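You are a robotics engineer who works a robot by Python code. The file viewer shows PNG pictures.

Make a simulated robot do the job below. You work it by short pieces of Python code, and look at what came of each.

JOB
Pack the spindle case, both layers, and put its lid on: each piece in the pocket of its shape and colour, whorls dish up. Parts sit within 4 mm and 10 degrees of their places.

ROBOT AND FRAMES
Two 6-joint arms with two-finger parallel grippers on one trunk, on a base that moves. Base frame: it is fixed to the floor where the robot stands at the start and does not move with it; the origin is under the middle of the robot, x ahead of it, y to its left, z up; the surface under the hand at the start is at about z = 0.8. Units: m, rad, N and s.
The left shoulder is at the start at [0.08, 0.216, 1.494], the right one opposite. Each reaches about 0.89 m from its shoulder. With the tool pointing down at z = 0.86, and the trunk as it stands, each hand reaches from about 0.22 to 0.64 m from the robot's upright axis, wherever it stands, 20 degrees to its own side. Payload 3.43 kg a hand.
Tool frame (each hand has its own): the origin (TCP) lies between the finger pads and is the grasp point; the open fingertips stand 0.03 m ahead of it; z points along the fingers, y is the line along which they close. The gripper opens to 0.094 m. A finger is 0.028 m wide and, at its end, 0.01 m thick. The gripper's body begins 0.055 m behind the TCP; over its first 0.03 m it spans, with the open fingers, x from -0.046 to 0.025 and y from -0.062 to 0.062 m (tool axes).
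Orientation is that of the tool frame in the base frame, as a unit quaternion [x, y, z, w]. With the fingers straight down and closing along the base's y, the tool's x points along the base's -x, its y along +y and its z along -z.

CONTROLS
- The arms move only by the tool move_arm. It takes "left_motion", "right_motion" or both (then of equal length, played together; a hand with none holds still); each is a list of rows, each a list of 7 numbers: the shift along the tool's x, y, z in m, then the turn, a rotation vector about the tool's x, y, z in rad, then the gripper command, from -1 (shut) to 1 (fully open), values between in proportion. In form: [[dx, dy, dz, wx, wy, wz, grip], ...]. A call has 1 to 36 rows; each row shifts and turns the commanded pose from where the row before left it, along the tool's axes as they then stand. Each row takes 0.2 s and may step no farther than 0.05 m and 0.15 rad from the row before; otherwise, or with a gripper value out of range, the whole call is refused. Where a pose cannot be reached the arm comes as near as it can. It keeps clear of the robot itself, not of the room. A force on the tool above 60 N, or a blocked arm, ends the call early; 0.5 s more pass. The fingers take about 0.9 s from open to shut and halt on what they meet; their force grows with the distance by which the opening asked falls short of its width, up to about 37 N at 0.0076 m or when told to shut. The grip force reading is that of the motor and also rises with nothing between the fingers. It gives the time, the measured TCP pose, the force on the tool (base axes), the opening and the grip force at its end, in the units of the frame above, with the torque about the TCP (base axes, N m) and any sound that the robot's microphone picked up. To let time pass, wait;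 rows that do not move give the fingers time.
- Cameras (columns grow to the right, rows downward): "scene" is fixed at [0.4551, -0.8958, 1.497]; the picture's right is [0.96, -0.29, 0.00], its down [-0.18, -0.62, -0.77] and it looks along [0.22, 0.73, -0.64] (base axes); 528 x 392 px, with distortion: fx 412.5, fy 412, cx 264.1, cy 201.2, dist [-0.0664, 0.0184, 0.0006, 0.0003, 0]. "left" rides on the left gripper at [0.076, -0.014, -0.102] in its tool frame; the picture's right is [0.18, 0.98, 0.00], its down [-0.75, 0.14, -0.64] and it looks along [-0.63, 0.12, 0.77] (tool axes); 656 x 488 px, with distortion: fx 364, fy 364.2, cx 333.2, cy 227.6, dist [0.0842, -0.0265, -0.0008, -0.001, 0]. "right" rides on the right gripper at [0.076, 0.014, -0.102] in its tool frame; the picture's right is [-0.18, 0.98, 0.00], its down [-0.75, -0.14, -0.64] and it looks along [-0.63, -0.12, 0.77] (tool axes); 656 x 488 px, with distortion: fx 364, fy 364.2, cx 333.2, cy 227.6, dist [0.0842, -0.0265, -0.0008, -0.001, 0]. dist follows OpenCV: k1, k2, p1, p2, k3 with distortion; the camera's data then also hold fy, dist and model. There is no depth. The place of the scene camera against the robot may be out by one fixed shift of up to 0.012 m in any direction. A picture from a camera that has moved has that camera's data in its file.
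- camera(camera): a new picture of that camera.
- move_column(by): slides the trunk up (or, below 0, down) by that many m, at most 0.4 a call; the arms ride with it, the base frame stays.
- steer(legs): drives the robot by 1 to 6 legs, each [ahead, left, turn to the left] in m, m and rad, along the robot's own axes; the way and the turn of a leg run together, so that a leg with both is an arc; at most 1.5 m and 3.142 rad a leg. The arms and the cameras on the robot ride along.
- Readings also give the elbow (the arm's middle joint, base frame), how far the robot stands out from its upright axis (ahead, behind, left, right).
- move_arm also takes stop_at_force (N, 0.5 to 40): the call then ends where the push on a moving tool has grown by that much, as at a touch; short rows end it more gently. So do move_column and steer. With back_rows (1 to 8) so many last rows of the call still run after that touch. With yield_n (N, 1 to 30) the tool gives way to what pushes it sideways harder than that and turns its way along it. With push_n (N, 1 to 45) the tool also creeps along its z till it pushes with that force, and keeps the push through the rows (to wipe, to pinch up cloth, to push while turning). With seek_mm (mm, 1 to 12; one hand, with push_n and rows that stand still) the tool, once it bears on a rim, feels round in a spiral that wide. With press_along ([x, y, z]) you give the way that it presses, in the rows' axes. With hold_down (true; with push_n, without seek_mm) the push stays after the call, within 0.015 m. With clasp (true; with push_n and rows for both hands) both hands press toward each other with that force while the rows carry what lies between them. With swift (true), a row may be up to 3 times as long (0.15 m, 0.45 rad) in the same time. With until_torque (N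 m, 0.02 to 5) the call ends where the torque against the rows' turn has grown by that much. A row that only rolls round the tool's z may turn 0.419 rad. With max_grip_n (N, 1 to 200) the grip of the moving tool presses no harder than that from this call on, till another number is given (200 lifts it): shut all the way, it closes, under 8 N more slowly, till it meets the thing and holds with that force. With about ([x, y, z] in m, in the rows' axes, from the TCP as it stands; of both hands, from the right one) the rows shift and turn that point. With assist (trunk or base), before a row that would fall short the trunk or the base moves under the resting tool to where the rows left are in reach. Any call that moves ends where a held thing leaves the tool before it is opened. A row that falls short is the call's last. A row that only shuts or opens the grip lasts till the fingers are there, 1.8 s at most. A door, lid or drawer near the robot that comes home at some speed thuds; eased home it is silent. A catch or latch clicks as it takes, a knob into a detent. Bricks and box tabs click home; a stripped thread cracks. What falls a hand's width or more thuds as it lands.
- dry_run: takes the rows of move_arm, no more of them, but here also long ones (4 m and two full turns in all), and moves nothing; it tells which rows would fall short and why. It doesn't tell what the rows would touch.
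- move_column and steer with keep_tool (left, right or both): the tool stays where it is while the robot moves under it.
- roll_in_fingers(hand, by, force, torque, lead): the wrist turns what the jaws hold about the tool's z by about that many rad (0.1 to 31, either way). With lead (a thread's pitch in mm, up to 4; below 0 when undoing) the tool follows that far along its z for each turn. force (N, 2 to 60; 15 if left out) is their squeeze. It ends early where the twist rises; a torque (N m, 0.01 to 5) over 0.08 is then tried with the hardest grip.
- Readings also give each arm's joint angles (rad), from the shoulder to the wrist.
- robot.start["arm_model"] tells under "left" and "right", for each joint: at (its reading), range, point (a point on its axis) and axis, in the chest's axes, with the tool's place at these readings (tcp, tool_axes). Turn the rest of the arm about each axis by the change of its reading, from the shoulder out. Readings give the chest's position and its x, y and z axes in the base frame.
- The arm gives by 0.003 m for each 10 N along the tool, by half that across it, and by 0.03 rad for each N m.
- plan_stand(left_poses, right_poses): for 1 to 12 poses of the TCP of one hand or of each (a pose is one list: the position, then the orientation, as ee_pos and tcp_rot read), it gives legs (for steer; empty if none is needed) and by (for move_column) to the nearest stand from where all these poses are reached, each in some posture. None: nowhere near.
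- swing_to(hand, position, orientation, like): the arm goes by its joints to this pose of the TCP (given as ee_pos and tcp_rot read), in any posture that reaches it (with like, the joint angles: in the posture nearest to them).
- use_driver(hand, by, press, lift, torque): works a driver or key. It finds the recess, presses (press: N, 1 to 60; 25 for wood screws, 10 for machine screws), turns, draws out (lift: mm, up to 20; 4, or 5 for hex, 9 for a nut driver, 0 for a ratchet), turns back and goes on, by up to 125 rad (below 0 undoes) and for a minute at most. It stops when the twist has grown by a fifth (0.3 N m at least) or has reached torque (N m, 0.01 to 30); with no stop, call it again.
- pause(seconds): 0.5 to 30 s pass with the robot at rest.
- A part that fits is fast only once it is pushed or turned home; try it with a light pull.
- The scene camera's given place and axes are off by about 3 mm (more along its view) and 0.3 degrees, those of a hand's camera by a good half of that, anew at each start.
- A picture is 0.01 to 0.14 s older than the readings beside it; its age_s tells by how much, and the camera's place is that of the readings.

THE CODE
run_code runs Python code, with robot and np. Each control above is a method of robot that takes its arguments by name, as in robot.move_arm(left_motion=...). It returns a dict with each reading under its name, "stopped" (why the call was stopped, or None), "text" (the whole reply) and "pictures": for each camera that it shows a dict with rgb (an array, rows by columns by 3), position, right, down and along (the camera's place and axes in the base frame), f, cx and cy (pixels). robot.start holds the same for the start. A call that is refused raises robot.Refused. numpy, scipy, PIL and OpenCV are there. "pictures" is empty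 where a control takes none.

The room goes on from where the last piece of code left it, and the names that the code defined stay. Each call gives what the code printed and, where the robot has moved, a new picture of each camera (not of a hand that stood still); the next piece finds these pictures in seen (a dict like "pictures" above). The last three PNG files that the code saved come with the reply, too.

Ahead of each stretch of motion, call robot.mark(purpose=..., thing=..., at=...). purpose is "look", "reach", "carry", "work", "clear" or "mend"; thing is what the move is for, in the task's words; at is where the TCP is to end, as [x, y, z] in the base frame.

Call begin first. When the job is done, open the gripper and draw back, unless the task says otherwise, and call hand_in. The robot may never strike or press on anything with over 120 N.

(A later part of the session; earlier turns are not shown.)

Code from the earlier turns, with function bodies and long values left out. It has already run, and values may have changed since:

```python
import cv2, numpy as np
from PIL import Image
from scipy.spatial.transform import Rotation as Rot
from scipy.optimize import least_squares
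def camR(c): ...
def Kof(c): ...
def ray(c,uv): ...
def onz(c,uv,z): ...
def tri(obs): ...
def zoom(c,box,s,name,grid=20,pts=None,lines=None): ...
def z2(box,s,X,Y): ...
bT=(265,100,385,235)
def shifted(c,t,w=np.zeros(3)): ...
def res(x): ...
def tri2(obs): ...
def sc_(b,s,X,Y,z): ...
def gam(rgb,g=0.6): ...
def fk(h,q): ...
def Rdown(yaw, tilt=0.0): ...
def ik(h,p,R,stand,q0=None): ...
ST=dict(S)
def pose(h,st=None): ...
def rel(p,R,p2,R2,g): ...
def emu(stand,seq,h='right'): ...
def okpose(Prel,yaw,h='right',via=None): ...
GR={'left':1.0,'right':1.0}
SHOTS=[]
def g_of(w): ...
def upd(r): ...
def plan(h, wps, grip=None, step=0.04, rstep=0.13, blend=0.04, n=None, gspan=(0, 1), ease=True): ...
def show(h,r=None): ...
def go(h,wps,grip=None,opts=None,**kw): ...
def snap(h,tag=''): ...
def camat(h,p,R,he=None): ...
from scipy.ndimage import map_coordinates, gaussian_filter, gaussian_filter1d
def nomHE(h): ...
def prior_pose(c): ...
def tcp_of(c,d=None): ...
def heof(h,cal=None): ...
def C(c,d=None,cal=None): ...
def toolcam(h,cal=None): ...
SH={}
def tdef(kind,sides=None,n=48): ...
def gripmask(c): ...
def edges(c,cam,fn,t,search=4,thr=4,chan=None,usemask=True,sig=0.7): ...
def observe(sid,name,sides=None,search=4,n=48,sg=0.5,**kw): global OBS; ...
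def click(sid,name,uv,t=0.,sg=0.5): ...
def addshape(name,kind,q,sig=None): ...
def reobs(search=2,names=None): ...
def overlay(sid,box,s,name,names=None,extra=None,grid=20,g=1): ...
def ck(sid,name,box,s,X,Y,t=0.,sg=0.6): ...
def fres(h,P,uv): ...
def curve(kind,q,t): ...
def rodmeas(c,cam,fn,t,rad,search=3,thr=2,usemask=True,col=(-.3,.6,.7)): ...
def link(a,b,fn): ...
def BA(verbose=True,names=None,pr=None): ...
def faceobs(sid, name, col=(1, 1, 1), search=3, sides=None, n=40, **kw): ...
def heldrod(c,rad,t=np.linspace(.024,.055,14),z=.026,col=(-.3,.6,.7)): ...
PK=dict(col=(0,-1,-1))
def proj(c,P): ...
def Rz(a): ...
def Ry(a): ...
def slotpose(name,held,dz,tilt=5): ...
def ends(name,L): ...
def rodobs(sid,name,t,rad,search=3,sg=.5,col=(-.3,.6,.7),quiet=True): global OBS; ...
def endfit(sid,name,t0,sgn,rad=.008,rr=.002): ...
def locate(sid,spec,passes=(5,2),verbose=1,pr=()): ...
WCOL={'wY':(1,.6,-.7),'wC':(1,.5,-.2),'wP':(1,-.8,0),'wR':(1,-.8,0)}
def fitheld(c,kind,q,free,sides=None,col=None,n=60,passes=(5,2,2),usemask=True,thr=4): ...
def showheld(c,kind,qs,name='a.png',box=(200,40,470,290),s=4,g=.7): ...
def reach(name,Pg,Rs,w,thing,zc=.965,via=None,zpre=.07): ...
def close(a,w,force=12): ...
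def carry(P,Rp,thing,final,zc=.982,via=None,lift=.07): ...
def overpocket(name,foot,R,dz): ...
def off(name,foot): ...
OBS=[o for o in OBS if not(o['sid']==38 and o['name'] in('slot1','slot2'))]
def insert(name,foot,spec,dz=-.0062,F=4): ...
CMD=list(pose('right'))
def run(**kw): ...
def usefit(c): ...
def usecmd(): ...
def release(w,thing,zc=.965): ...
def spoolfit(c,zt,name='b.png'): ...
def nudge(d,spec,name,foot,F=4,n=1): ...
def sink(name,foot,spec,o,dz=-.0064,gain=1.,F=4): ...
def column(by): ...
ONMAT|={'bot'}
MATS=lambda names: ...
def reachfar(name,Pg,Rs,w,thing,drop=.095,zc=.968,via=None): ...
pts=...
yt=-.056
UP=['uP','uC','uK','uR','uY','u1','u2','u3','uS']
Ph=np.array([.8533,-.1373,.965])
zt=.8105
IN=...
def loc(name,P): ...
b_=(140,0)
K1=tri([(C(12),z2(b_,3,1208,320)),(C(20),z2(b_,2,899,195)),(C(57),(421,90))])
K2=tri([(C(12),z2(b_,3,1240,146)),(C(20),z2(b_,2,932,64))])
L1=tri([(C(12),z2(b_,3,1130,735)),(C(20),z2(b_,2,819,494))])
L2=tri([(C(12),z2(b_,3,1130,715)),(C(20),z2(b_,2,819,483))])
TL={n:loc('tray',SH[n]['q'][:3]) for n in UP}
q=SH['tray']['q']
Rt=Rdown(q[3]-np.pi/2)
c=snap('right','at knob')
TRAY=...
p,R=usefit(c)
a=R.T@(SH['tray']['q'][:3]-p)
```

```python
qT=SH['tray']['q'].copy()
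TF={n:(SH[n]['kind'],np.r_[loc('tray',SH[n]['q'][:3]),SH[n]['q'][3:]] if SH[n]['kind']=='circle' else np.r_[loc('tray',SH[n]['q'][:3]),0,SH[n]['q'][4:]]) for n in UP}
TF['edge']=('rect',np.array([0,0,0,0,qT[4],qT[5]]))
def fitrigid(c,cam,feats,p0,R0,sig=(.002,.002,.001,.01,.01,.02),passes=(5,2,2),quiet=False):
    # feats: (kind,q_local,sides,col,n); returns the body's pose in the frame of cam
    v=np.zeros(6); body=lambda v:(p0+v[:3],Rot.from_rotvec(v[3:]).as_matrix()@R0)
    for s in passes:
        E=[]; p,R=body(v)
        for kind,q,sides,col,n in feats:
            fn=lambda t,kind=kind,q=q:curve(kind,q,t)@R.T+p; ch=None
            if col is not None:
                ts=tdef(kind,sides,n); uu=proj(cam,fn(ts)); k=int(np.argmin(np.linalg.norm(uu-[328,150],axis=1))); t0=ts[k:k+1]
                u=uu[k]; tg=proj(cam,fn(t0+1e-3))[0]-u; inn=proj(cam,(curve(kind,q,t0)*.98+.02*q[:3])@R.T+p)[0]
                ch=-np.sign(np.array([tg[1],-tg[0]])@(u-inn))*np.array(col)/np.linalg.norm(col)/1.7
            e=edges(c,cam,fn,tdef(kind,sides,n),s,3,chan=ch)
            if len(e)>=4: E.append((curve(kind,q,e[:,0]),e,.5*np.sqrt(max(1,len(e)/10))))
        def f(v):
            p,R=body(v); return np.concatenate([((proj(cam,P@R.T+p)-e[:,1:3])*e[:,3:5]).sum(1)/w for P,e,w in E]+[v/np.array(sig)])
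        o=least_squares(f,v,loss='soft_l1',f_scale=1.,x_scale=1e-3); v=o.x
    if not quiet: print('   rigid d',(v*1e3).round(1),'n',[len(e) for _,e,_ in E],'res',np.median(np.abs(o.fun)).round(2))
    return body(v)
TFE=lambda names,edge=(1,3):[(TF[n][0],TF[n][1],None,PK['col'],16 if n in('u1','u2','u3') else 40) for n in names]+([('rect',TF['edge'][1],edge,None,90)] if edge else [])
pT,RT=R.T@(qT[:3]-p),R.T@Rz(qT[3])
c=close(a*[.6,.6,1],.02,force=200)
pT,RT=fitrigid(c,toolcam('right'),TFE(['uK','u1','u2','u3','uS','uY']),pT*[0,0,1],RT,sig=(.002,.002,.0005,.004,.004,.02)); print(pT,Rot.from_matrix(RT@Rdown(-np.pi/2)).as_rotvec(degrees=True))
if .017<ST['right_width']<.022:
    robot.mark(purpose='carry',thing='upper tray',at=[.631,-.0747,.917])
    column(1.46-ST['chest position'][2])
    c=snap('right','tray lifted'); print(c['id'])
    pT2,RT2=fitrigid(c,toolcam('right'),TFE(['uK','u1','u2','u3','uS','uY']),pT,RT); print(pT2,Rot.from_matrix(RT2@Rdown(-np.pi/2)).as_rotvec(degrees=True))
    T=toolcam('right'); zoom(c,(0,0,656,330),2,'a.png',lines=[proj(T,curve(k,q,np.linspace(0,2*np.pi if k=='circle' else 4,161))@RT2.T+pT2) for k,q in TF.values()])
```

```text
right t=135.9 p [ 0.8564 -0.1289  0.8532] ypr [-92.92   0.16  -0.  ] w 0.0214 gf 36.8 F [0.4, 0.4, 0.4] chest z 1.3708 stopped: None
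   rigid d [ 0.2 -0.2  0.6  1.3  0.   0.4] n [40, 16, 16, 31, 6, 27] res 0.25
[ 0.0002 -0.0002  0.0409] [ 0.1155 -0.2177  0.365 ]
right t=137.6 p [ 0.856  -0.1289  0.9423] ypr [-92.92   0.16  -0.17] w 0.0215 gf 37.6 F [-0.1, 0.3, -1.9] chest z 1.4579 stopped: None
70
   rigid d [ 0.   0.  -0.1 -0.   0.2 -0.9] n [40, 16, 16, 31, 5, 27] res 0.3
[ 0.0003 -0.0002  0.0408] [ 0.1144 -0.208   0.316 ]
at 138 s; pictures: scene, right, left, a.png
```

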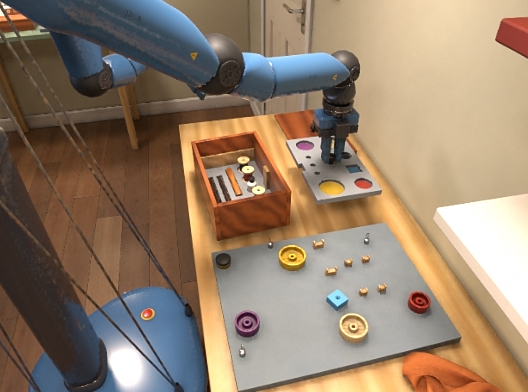

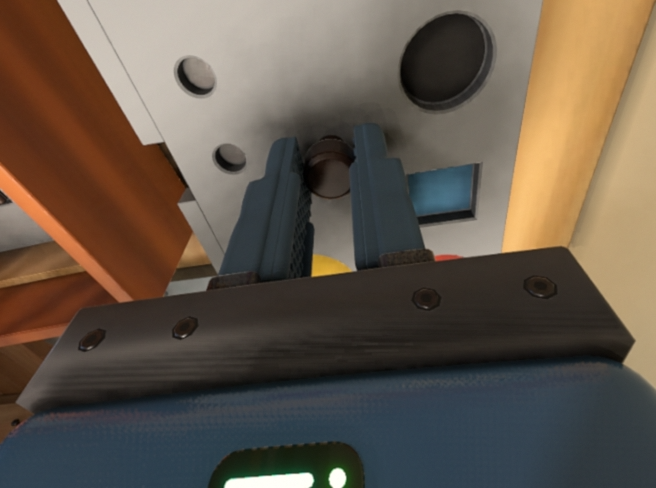

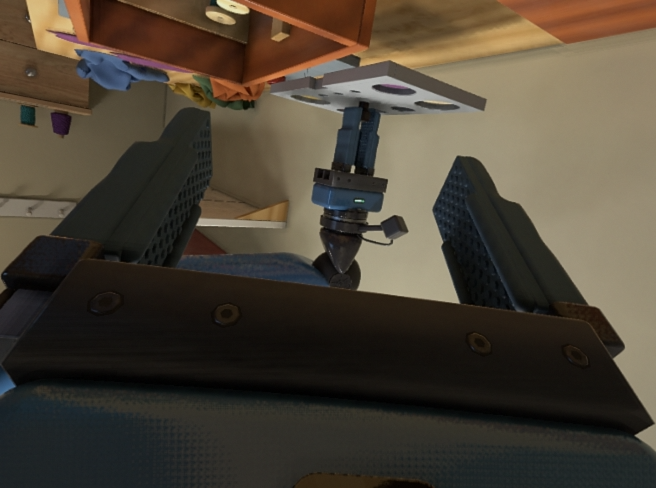

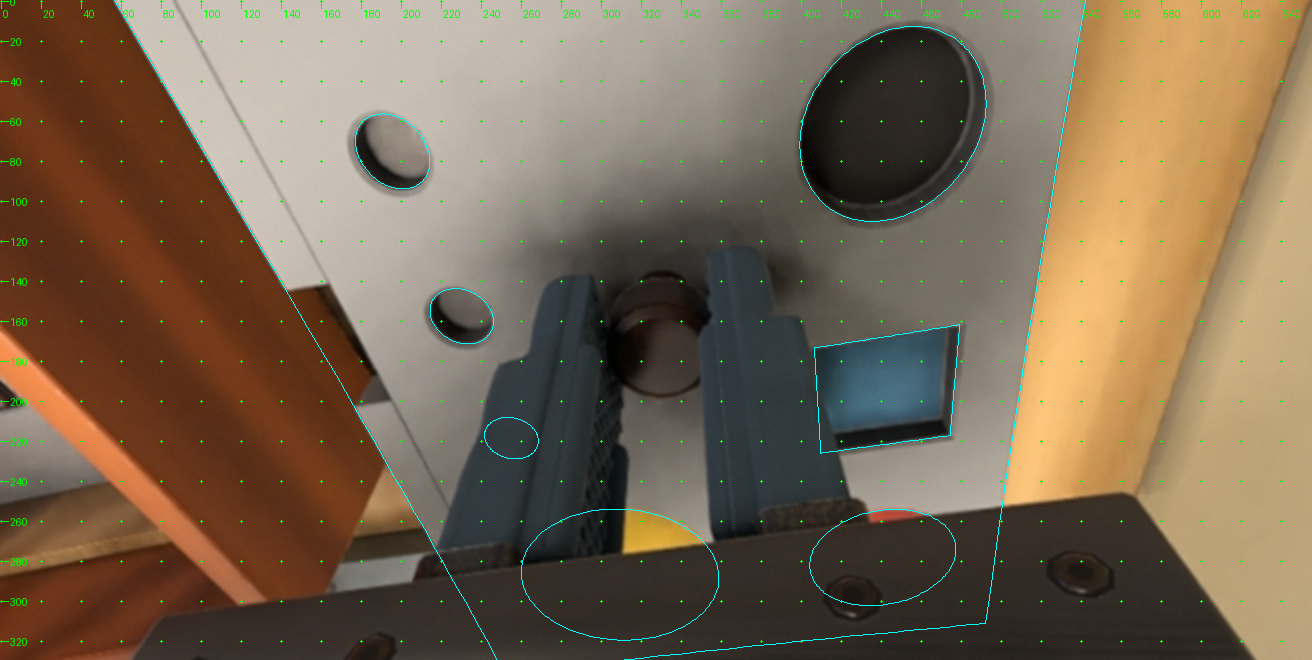

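```python
pT,RT=pT2,RT2; qc=SH['rimI']['q'].copy(); print(qc,SH['slot2']['q'][3])
YC=0.0213; RC=Rz(YC+np.pi)
def trayTCP(zbottom):
    R=RC@RT.T; return np.r_[qc[:2],zbottom+.013]-R@pT,R
P,Rp=trayTCP(qc[2]+.005); p,R=usecmd(); print(P,p)
wps=[(np.r_[p[:2],.984],R),((0.79,-0.112,.984),Rdown(np.radians(-32))),((0.715,-0.095,.984),Rdown(np.radians(30))),(np.r_[P[:2],.984],Rp),(P,Rp)]
rows=plan('right',wps,blend=.03); print(len(rows),robot.dry_run(right_motion=rows)['text'])
if len(rows)<=36 and 'fall short' not in robot.dry_run(right_motion=rows)['text']:
    r=run(right_motion=rows)
    c=snap('right','tray over case'); s=snap('scene'); cl=snap('left'); print(c['id'])
    pT2,RT2=fitrigid(c,toolcam('right'),TFE(['uK','u1','u2','u3','uS','uY']),pT,RT); print(pT2,Rot.from_matrix(RT2@Rdown(-np.pi/2)).as_rotvec(degrees=True))
    overlay(c['id'],(0,0,656,330),2,'a.png',names=['rimO','rimI','mat'])
    Image.fromarray(cl['rgb']).save('b.png')
```

```text
[ 0.6309 -0.0747  0.9077  0.0218  0.1608  0.2607] 0.021019252197456213
[ 0.6308 -0.0743  0.9665] [ 0.8568 -0.1295  0.9422]
29 every row is in reach
right t=143.7 p [ 0.6295 -0.0754  0.9663] ypr [91.78 -0.    0.16] w 0.0215 gf 37.1 F [0.4, 0.4, -3.0] chest z 1.4579 stopped: None
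71
   rigid d [-0.   0.1  0.1 -0.4 -2.7  1.3] n [40, 15, 16, 29, 5, 31] res 0.38
[ 0.0003 -0.0001  0.0409] [ 0.0894 -0.3653  0.3879]
at 144 s; pictures: scene, right, a.png, b.png
```

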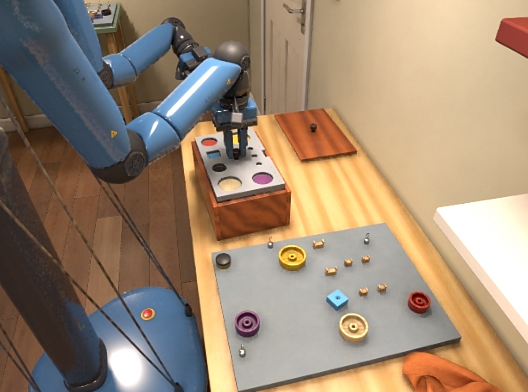

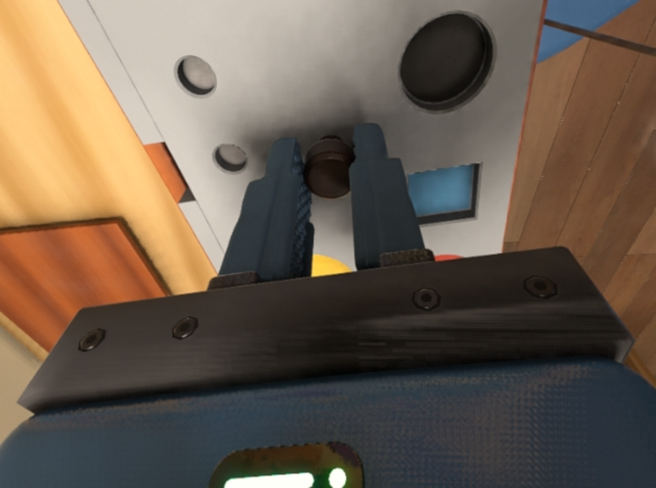

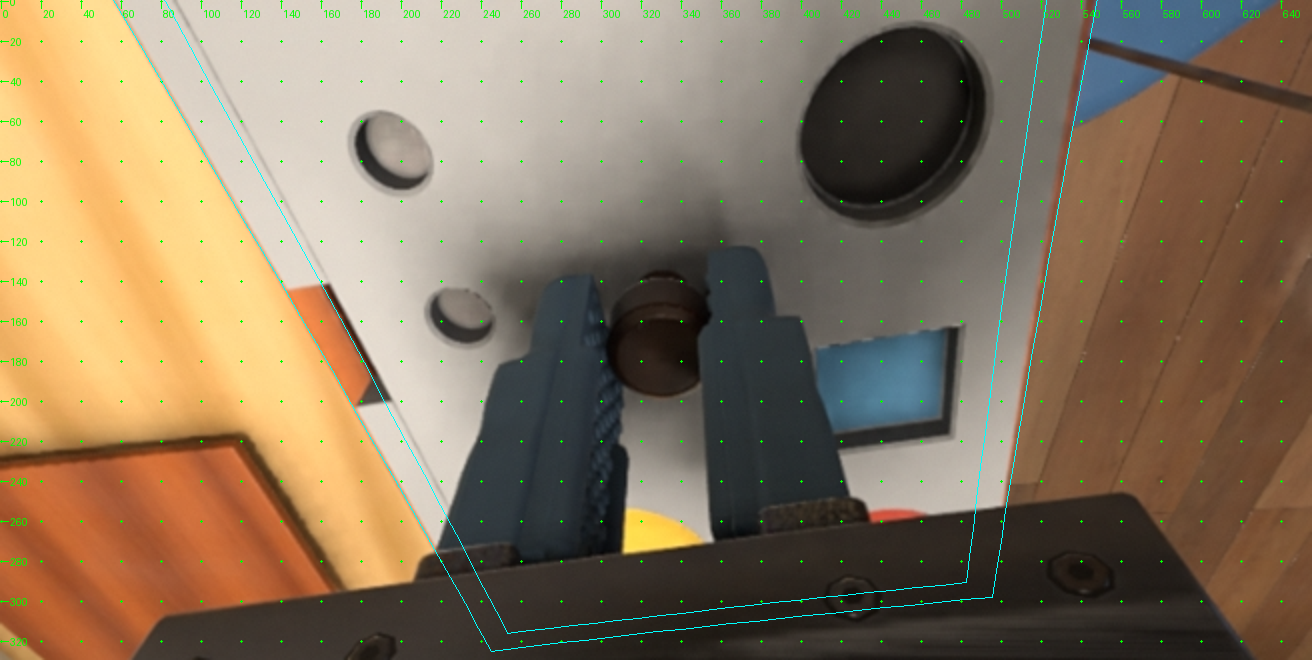

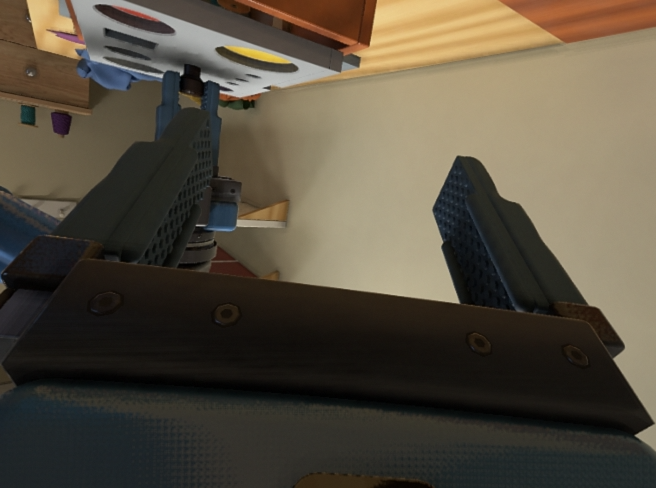

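```python
pT,RT=(pT+pT2)/2,Rot.from_matrix([RT,RT2]).mean().as_matrix()
def relcase(pb,Rb):
    return np.r_[(pb-SH['rimI']['q'][:3])@Rz(YC)*1e3,Rot.from_matrix(Rb@RC.T).as_rotvec(degrees=True)].round(2)
cr,cs_,cl=SHOTS[71],SHOTS[72],SHOTS[73]
p,R=prior_pose(cr); print('readings',relcase(p+R@pT,R@RT))
for s in(3,2): observe(71,'rimO',(3,),search=s,n=150,chan=None,thr=3); BA(0)
p,R=tcp_of(cr); print('with rim',relcase(p+R@pT,R@RT),[(len(o['r']),np.median(np.abs(o['r']))) for o in OBS if o['sid']==71])
pb,Rb=fitrigid(cs_,C(cs_),TFE(['uP','uC','uK','uR','uS','u1','u2'],edge=(0,1,2,3)),p+R@pT,R@RT,sig=(.003,.003,.0005,.003,.003,.02),passes=(2,2)); print('scene',relcase(pb,Rb))
def trayl(cam,pb,Rb,dz=0): return [proj(cam,(curve(k,q,np.linspace(0,2*np.pi if k=='circle' else 4,161))+[0,0,dz])@Rb.T+pb) for k,q in TF.values()]
rim=lambda cam,n:proj(cam,curve('rect',SH[n]['q'],np.linspace(0,4,161)))
zoom(cs_,(185,120,305,245),9,'a.png',grid=0,lines=trayl(C(cs_),p+R@pT,R@RT)+[rim(C(cs_),'rimO')])
zoom(gam(cl['rgb'],.7),(60,0,400,110),4,'b.png',grid=0,lines=trayl(C(cl),p+R@pT,R@RT)+[rim(C(cl),'rimO'),rim(C(cl),'rimI')])
zoom(cr,(480,0,570,260),5,'c.png',grid=0,lines=[rim(C(cr),'rimO')])
```

```text
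readings [-0.97 -1.38 18.17  0.32  0.13  0.19]
with rim [-1.84 -1.38 18.54  0.32  0.14  0.2 ] [(25, np.float64(0.2880972035371825))]
   rigid d [ 0.3  0.   0.1  0.4 -0.6  2.4] n [40, 40, 40, 40, 42, 16, 16, 118] res 0.16
scene [-1.56 -1.36 18.59  0.35  0.1   0.34]
at 144 s; pictures: a.png, b.png, c.png
```

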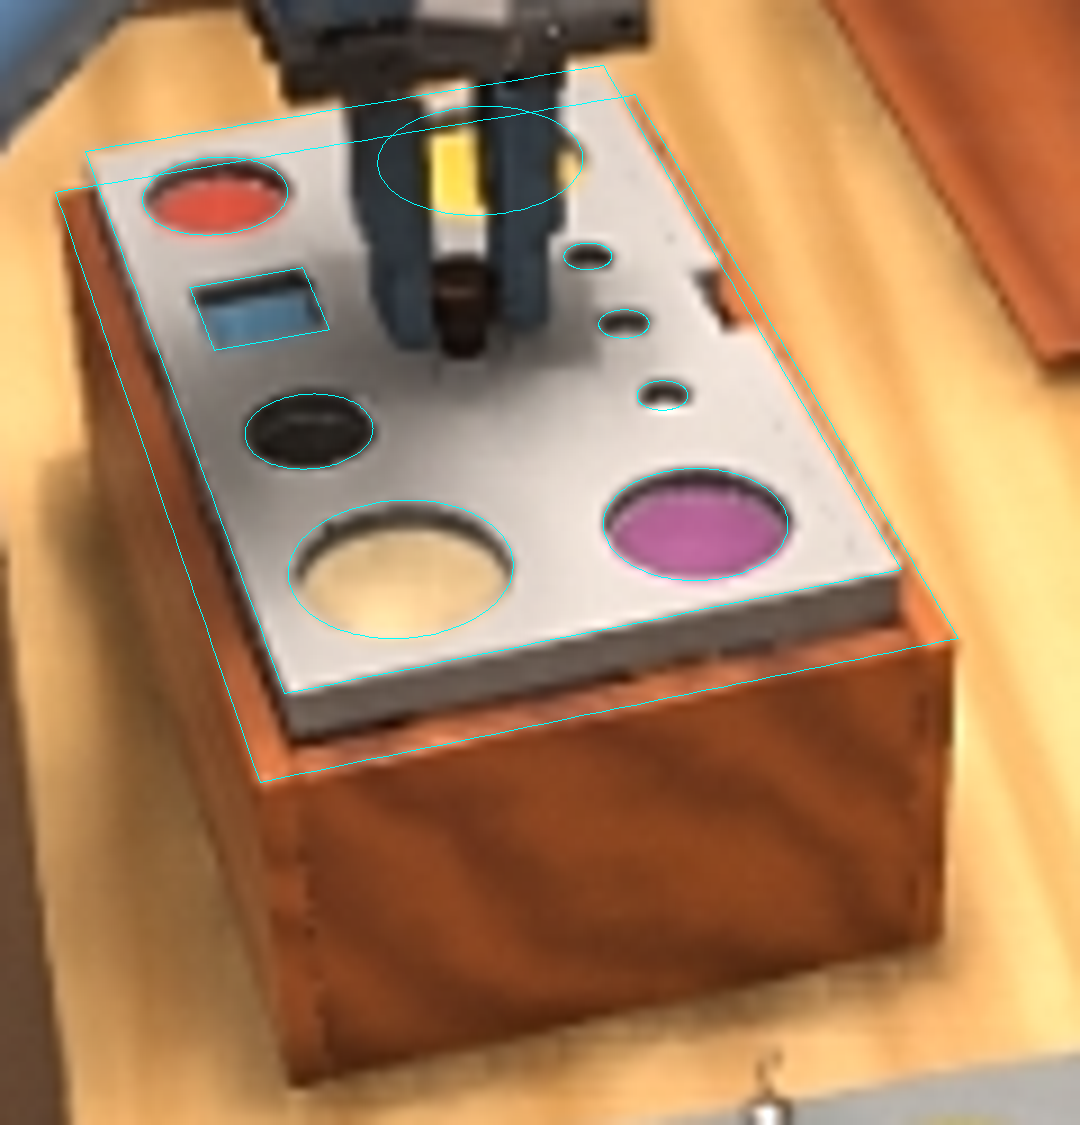

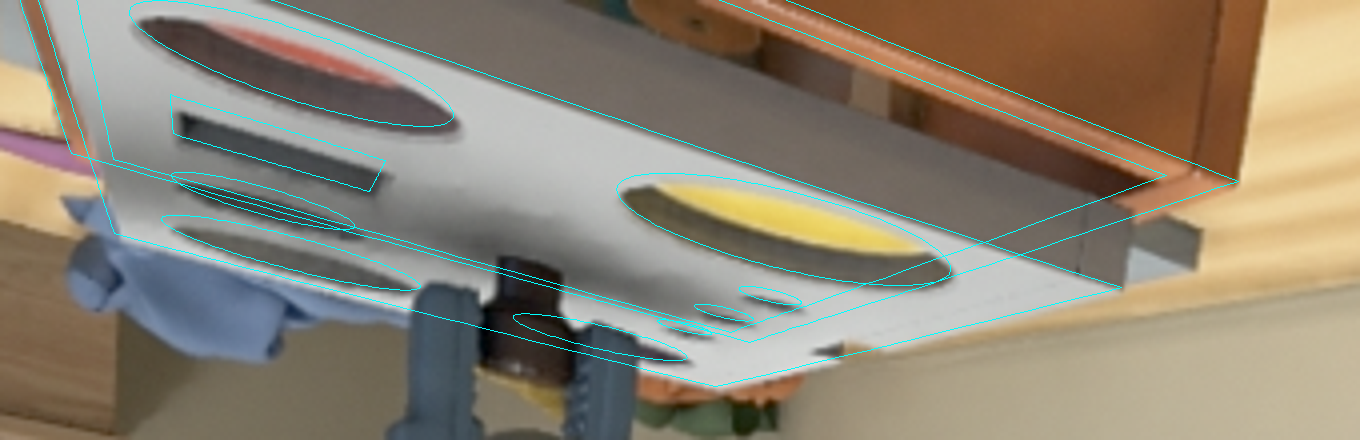

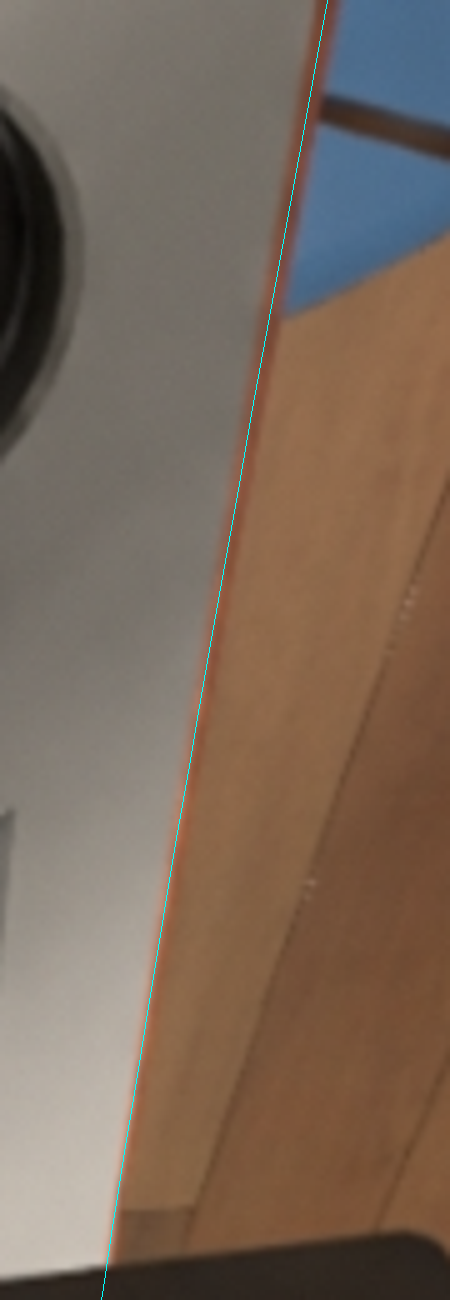

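```python
OBS=[o for o in OBS if o['sid']!=71]; SHOTS[71].pop('d',None)
def bodyrow(d,w):
    R=CMD[1]; dr=np.radians(w); piv=R@pT; dd=np.array(d)-(Rot.from_rotvec(dr).as_matrix()@piv-piv)
    return [*map(float,R.T@dd),*map(float,R.T@dr),GR['right']]
def traycheck():
    cr=snap('right','tray'); cs_=snap('scene'); p,R=prior_pose(cr); a=relcase(p+R@pT,R@RT); print('readings',a)
    pb,Rb=fitrigid(cs_,C(cs_),TFE(['uP','uC','uK','uR','uS','u1','u2'],edge=None),p+R@pT,R@RT,sig=(.003,.003,.0005,.003,.003,.02),passes=(2,2)); b=relcase(pb,Rb); print('scene',b)
    p2,R2=fitrigid(cr,toolcam('right'),TFE(['uK','u1','u2','u3','uS','uY'],edge=None),pT,RT)
    return cr,cs_,a,b
r=run(right_motion=[bodyrow([.0009,.0010,-.003],[-.25,-.1,-.25])],stop_at_force=3)
cr,cs_,a,b=traycheck()
zoom(cr,(30,0,600,280),2,'c.png',grid=0,lines=[rim(C(cr),'rimO')])
```

```text
right t=144.4 p [ 0.6316 -0.0736  0.9636] ypr [91.62 -0.    0.16] w 0.0215 gf 37.1 F [0.2, 1.1, -1.3] chest z 1.4579 stopped: None
readings [ 0.81  0.03 14.65  0.36  0.16  0.03]
   rigid d [ 0.1  1.3  0.1 -0.5 -0.4  4.4] n [40, 40, 40, 40, 42, 16, 16] res 0.16
scene [ 0.97  1.34 14.74  0.33  0.14  0.28]
   rigid d [-0.   0.   0.2  3.2  0.4  1.9] n [40, 15, 16, 29, 6] res 0.19
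at 144 s; pictures: scene, right, c.png
```

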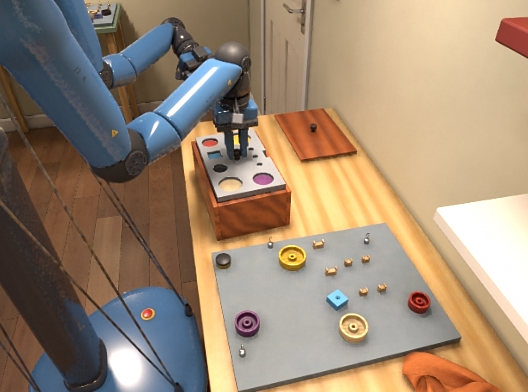

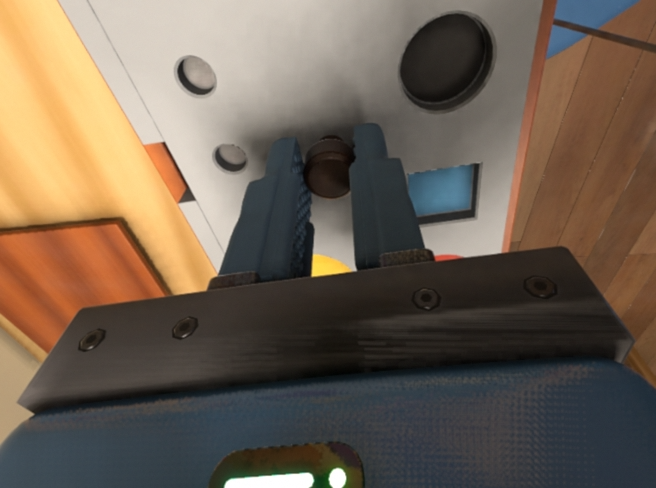

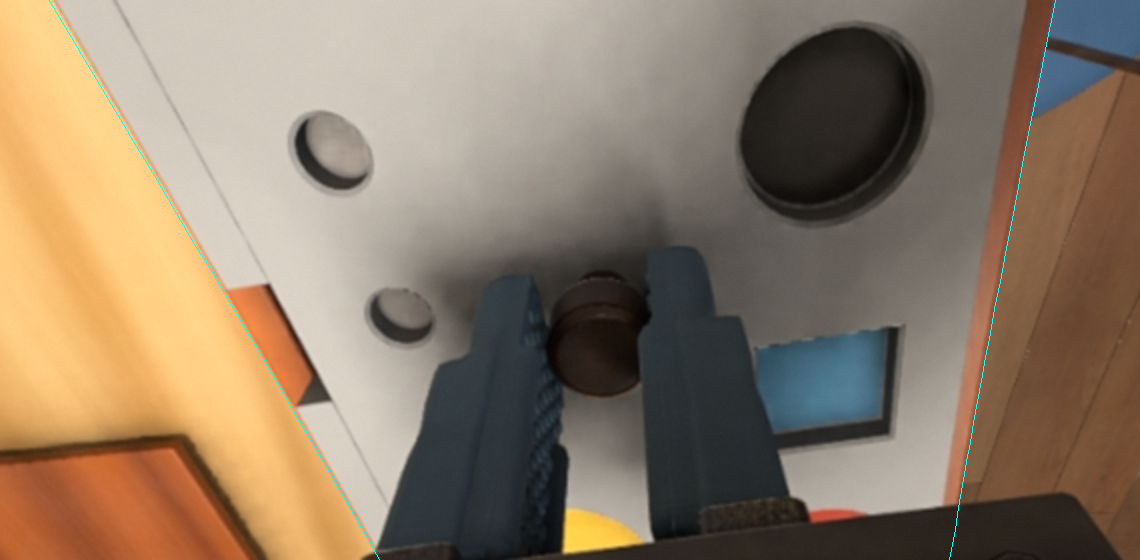

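```python
rows=[bodyrow([-.0005,-.0003,-.0005],[0,0,0])]+[bodyrow([0,0,-d],[0,0,0]) for d in(.002,.003,.004,.005,.005,.005,.005,.005,.005,.004,.003,.002,.002,.002)]
r=run(right_motion=rows,stop_at_force=3.5); print(ST['right_torque'])
cr,cs_,a,b=traycheck()
zoom(cr,(0,0,656,300),2,'c.png',grid=0,lines=[rim(C(cr),'rimI')])
```

```text
right t=148.1 p [ 0.6321 -0.0735  0.9143] ypr [91.78  0.4   0.09] w 0.0215 gf 37.2 F [0.3, 0.0, -3.1] chest z 1.4579 stopped: stopped in row 15 (right hand): the force on the tool changed by as much as was asked; the commanded pose now lies on the row's line, as far along as the tool got
[0.02, 0.01, -0.01]
readings [  0.48   0.73 -33.56  -0.12   0.06   0.12]
   rigid d [ 0.1 -0.4 -0.   1.2 -4.3 -0.5] n [22, 24, 40, 40, 34, 16, 16] res 0.16
scene [  0.57   0.37 -33.56  -0.05  -0.19   0.09]
   rigid d [-0.1  0.   0.2  6.  -3.6  2.7] n [40, 15, 16, 30, 5] res 0.18
at 148 s; pictures: scene, right, c.png
```

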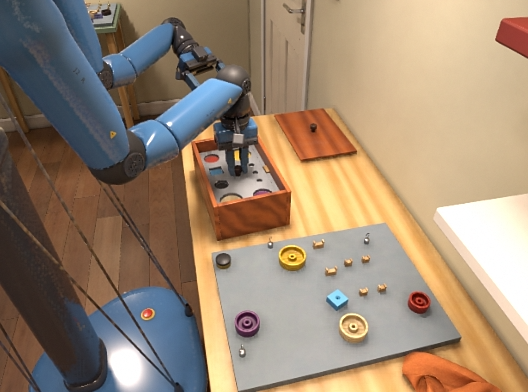

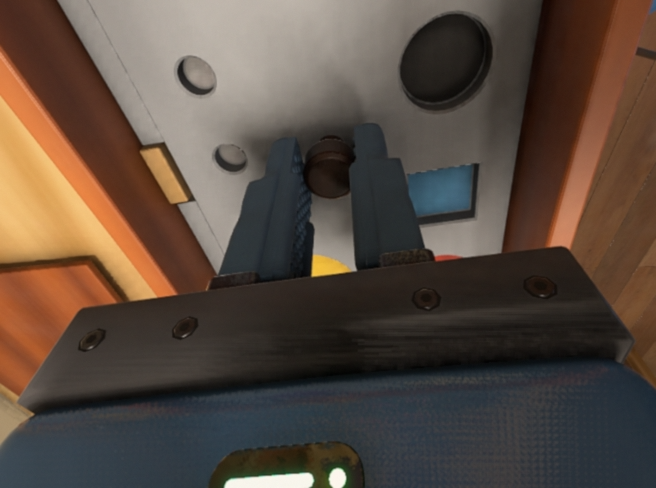

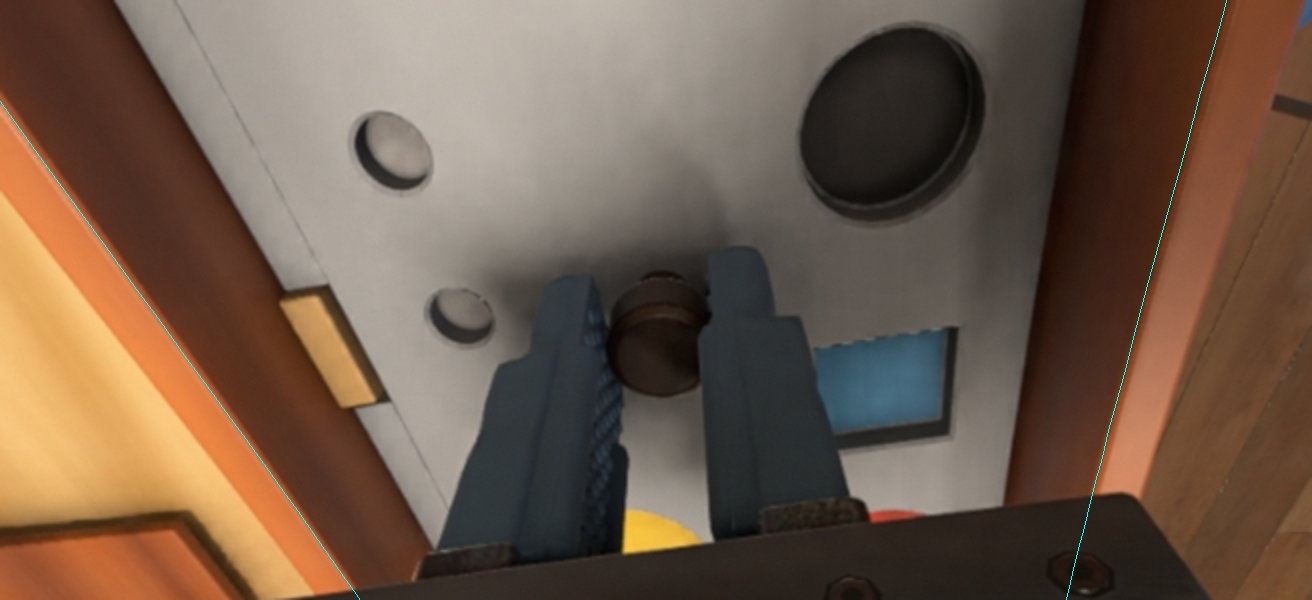

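```python
c=release(.034,'upper tray',zc=.96); cRT=c
p,R=prior_pose(c); pb=p+R@pT
addshape('tray2','rect',[pb[0],pb[1],.8735,YC+np.pi,qT[4],qT[5]],[.003,.003,.003,.02,.0002,.0002])
VP=[]
for n in UP:
    k,ql=TF[n]; v='v'+n[1:]; VP.append(v); P=SH['tray2']['q'][:3]+RC@ql[:3]
    addshape(v,k,np.r_[P,ql[3]] if k=='circle' else np.r_[P,YC+np.pi,ql[4:]],[.02,.02,.02,.0003] if k=='circle' else [.02,.02,.02,.02,.0003,.0003])
    sg=np.array([.001,.001,.0003]) if n=='uC' else np.array([.0002,.0002,.0003])
    link('tray2',v,lambda a,b,ql=ql,sg=sg:((b[:3]-a[:3])@Rz(a[3])-ql[:3])/sg)
link('tray2','vS',lambda a,b:(a[3]-b[3])/1e-3)
INTRAY=set(VP)
def TSPEC(): return [(n,'f',dict(n=16 if n in('v1','v2','v3') else 40,**PK)) for n in sorted(INTRAY)]+[('rimI','e',dict(n=150)),('rimO','e',dict(n=150))]
locate(c['id'],TSPEC()+[('tray2','f',dict(sides=(1,3),n=90,col=(-.3,.3,1)))],pr=['tray2']); usefit(c); usecmd()
RY=Rdown(YC+np.pi/2)
c,a=reach('wY',SH['wY']['q'][:3]+[0,0,.0235],RY,.074,'yellow whorl',zc=.96)
overlay(c['id'],(0,0,656,330),2,'a.png'); overlay(cRT['id'],(0,0,656,330),2,'b.png')
```

```text
right t=148.8 p [ 0.6322 -0.0733  0.914 ] ypr [91.78  0.4   0.09] w 0.0343 gf 0.1 F [-0.1, -0.1, 0.2] chest z 1.4579 stopped: None
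shot 78 tcp [ 0.6315 -0.0734  0.9147] d [ 0.45  0.02 -0.24  0.53  0.38  0.61] sd [0.24 0.77 0.18 1.04 1.13 1.04] [('v1', 16, 0.27), ('v2', 12, 0.17), ('vK', 40, 0.06), ('vS', 20, 0.09), ('vY', 7, 0.75), ('rimI', 32, 0.13), ('rimO', 30, 0.28), ('tray2', 24, 0.07)]
tray2 [ 0.6314 -0.074   0.8741  3.1631  0.1571  0.2575] [0.2 0.8 0.7 1.9 0.2 0.2]
   true-cmd [mm,mrad] [0.4 0.1 0.4 1.2 2.4 4.8]
right t=151.7 p [ 0.6851 -0.3362  0.8587] ypr [91.78 -0.01  0.32] w 0.0741 gf 0.1 F [-0.7, -0.2, -0.2] chest z 1.4578 stopped: None
shot 79 tcp [ 0.686  -0.3373  0.859 ] d [ 0.44 -0.19  0.33  0.11 -0.05  0.01] sd [0.27 0.4  0.37 1.17 1.03 1.03] [('mat', 23, 0.1), ('wY', 40, 0.16)]
   true-cmd [mm,mrad] [ 1.3 -1.1 -0.6 -2.2  4.7  8.3]
wY in tool [-0.0013  0.0012  0.0228]
at 152 s; pictures: scene, right, a.png, b.png
```

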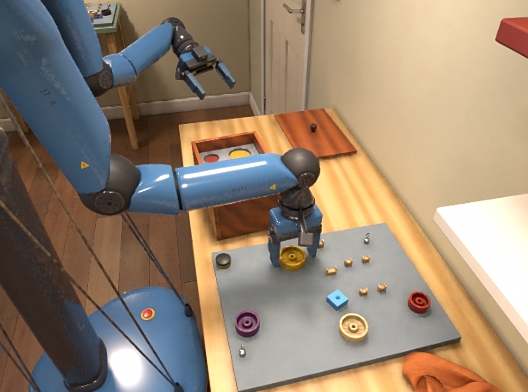

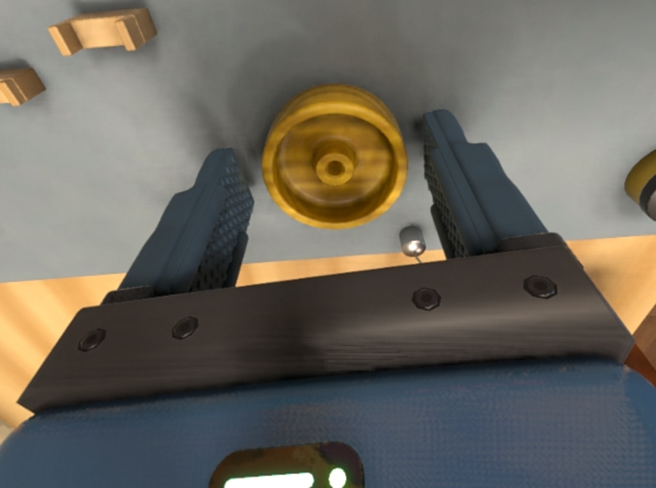

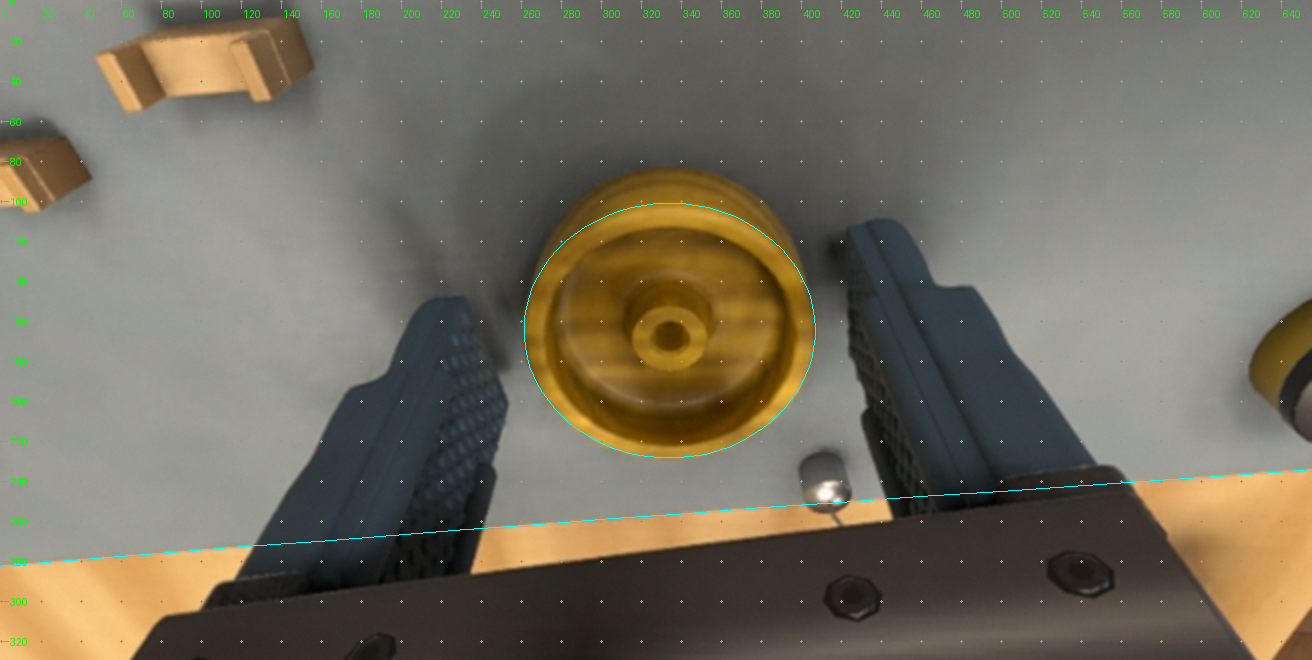

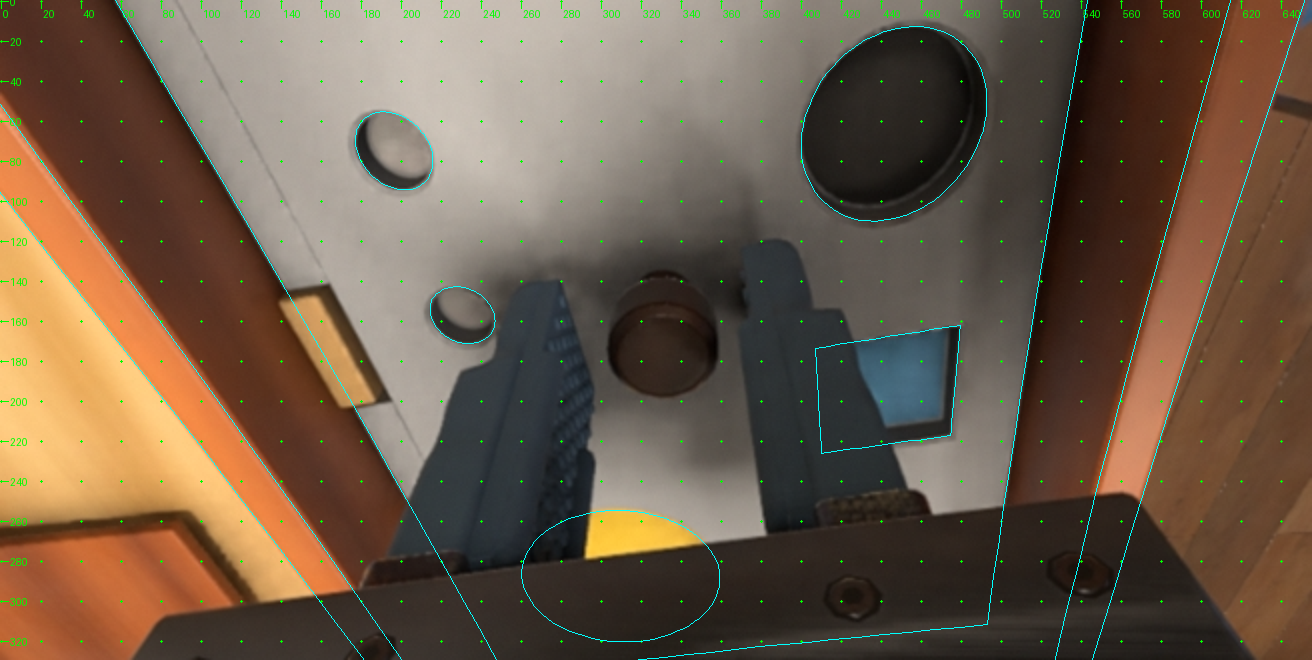

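```python
cam=C(cRT['id']); q=SH['vS']['q']; zz=np.arange(.876,.861,-.0005); Pq=curve('rect',q,np.array([.3]))[0]; uv=proj(cam,np.c_[np.tile(Pq[:2],(len(zz),1)),zz])
print(q[2],[(round(float(z_),4),int(map_coordinates(cRT['rgb'].astype(float)[...,2],[[v],[u]],order=1)[0])) for z_,(u,v) in zip(zz,uv)])
def whorlfit(c,name,zt,png='a.png'):
    r_=SH[name]['q'][3]
    q1=fitheld(c,'circle',[0,0,zt,r_],[0,1],col=WCOL[name],passes=(5,2),thr=2,n=60)
    showheld(c,'circle',[q1],png,box=(220,50,440,260),s=3); return q1
def bring(pocket,FT,Rp,thing,dz=.005,zc=.975,via=None,bias=(.0002,.0002,0)):
    P=overpocket(pocket,FT,Rp,dz)-np.array(bias); p,R=usecmd()
    robot.mark(purpose='carry',thing=thing,at=[float(v) for v in P-[0,0,dz+.0065]])
    wps=(via if via is not None else [(np.r_[p[:2],zc],R)])+[(np.r_[P[:2],zc],Rp),(P,Rp)]
    r=go('right',wps,blend=.04); INTRAY.discard(pocket)
    c=snap('right','pre '+pocket); locate(c['id'],TSPEC()); usefit(c); o=off(pocket,FT); print('foot rel. pocket',(o*1e3).round(1)); return c,o
c=close(a*[.7,.7,1],.058); ZT=a[2]; qh=whorlfit(c,'wY',ZT); ONMAT.discard('wY')
if .055<ST['right_width']<.059:
    FT=[qh[0],0,ZT+.0197]; c,o=bring('vY',FT,RY,'yellow whorl')
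    whorlfit(c,'wY',ZT,'c.png'); overlay(c['id'],(0,0,656,330),2,'b.png',names=VP+['rimI'],g=.7)
```

```text
0.8730197595592427 [(0.876, 49), (0.8755, 49), (0.875, 50), (0.8745, 50), (0.874, 50), (0.8735, 49), (0.873, 50), (0.8725, 49), (0.872, 49), (0.8715, 49), (0.871, 49), (0.8705, 50), (0.87, 50), (0.8695, 51), (0.869, 51), (0.8685, 50), (0.868, 50), (0.8675, 50), (0.867, 50), (0.8665, 50), (0.866, 50), (0.8655, 49), (0.865, 48), (0.8645, 48), (0.864, 48), (0.8635, 49), (0.863, 49), (0.8625, 50), (0.862, 50), (0.8615, 50), (0.861, 50)]
right t=153.6 p [ 0.6846 -0.3359  0.8577] ypr [91.3   0.08  0.08] w 0.0571 gf 10.1 F [-0.6, -0.3, -0.5] chest z 1.4578 stopped: None
held [ 0.0002 -0.0002  0.0228  0.0289] n 45 res 0.39
right t=157.2 p [0.6573 0.0164 0.9213] ypr [91.3   0.08  0.08] w 0.0571 gf 10.0 F [-1.0, -0.4, -0.4] chest z 1.4578 stopped: None
shot 81 tcp [0.6583 0.0166 0.9213] d [ 0.05  0.07  0.07  0.06  0.57 -0.54] sd [0.25 0.37 0.23 1.15 1.1  1.01] [('v3', 6, 0.06), ('vR', 34, 0.09), ('vS', 5, 0.04), ('rimI', 47, 0.16), ('rimO', 14, 0.06)]
   true-cmd [mm,mrad] [-0.6 -0.2  0.5 -1.3  5.1 -0.6]
foot rel. pocket [-1.1 -0.8  5.6]
held [ 0.     -0.0001  0.0228  0.0289] n 44 res 0.59
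at 157 s; pictures: scene, right, a.png, c.png, b.png
```

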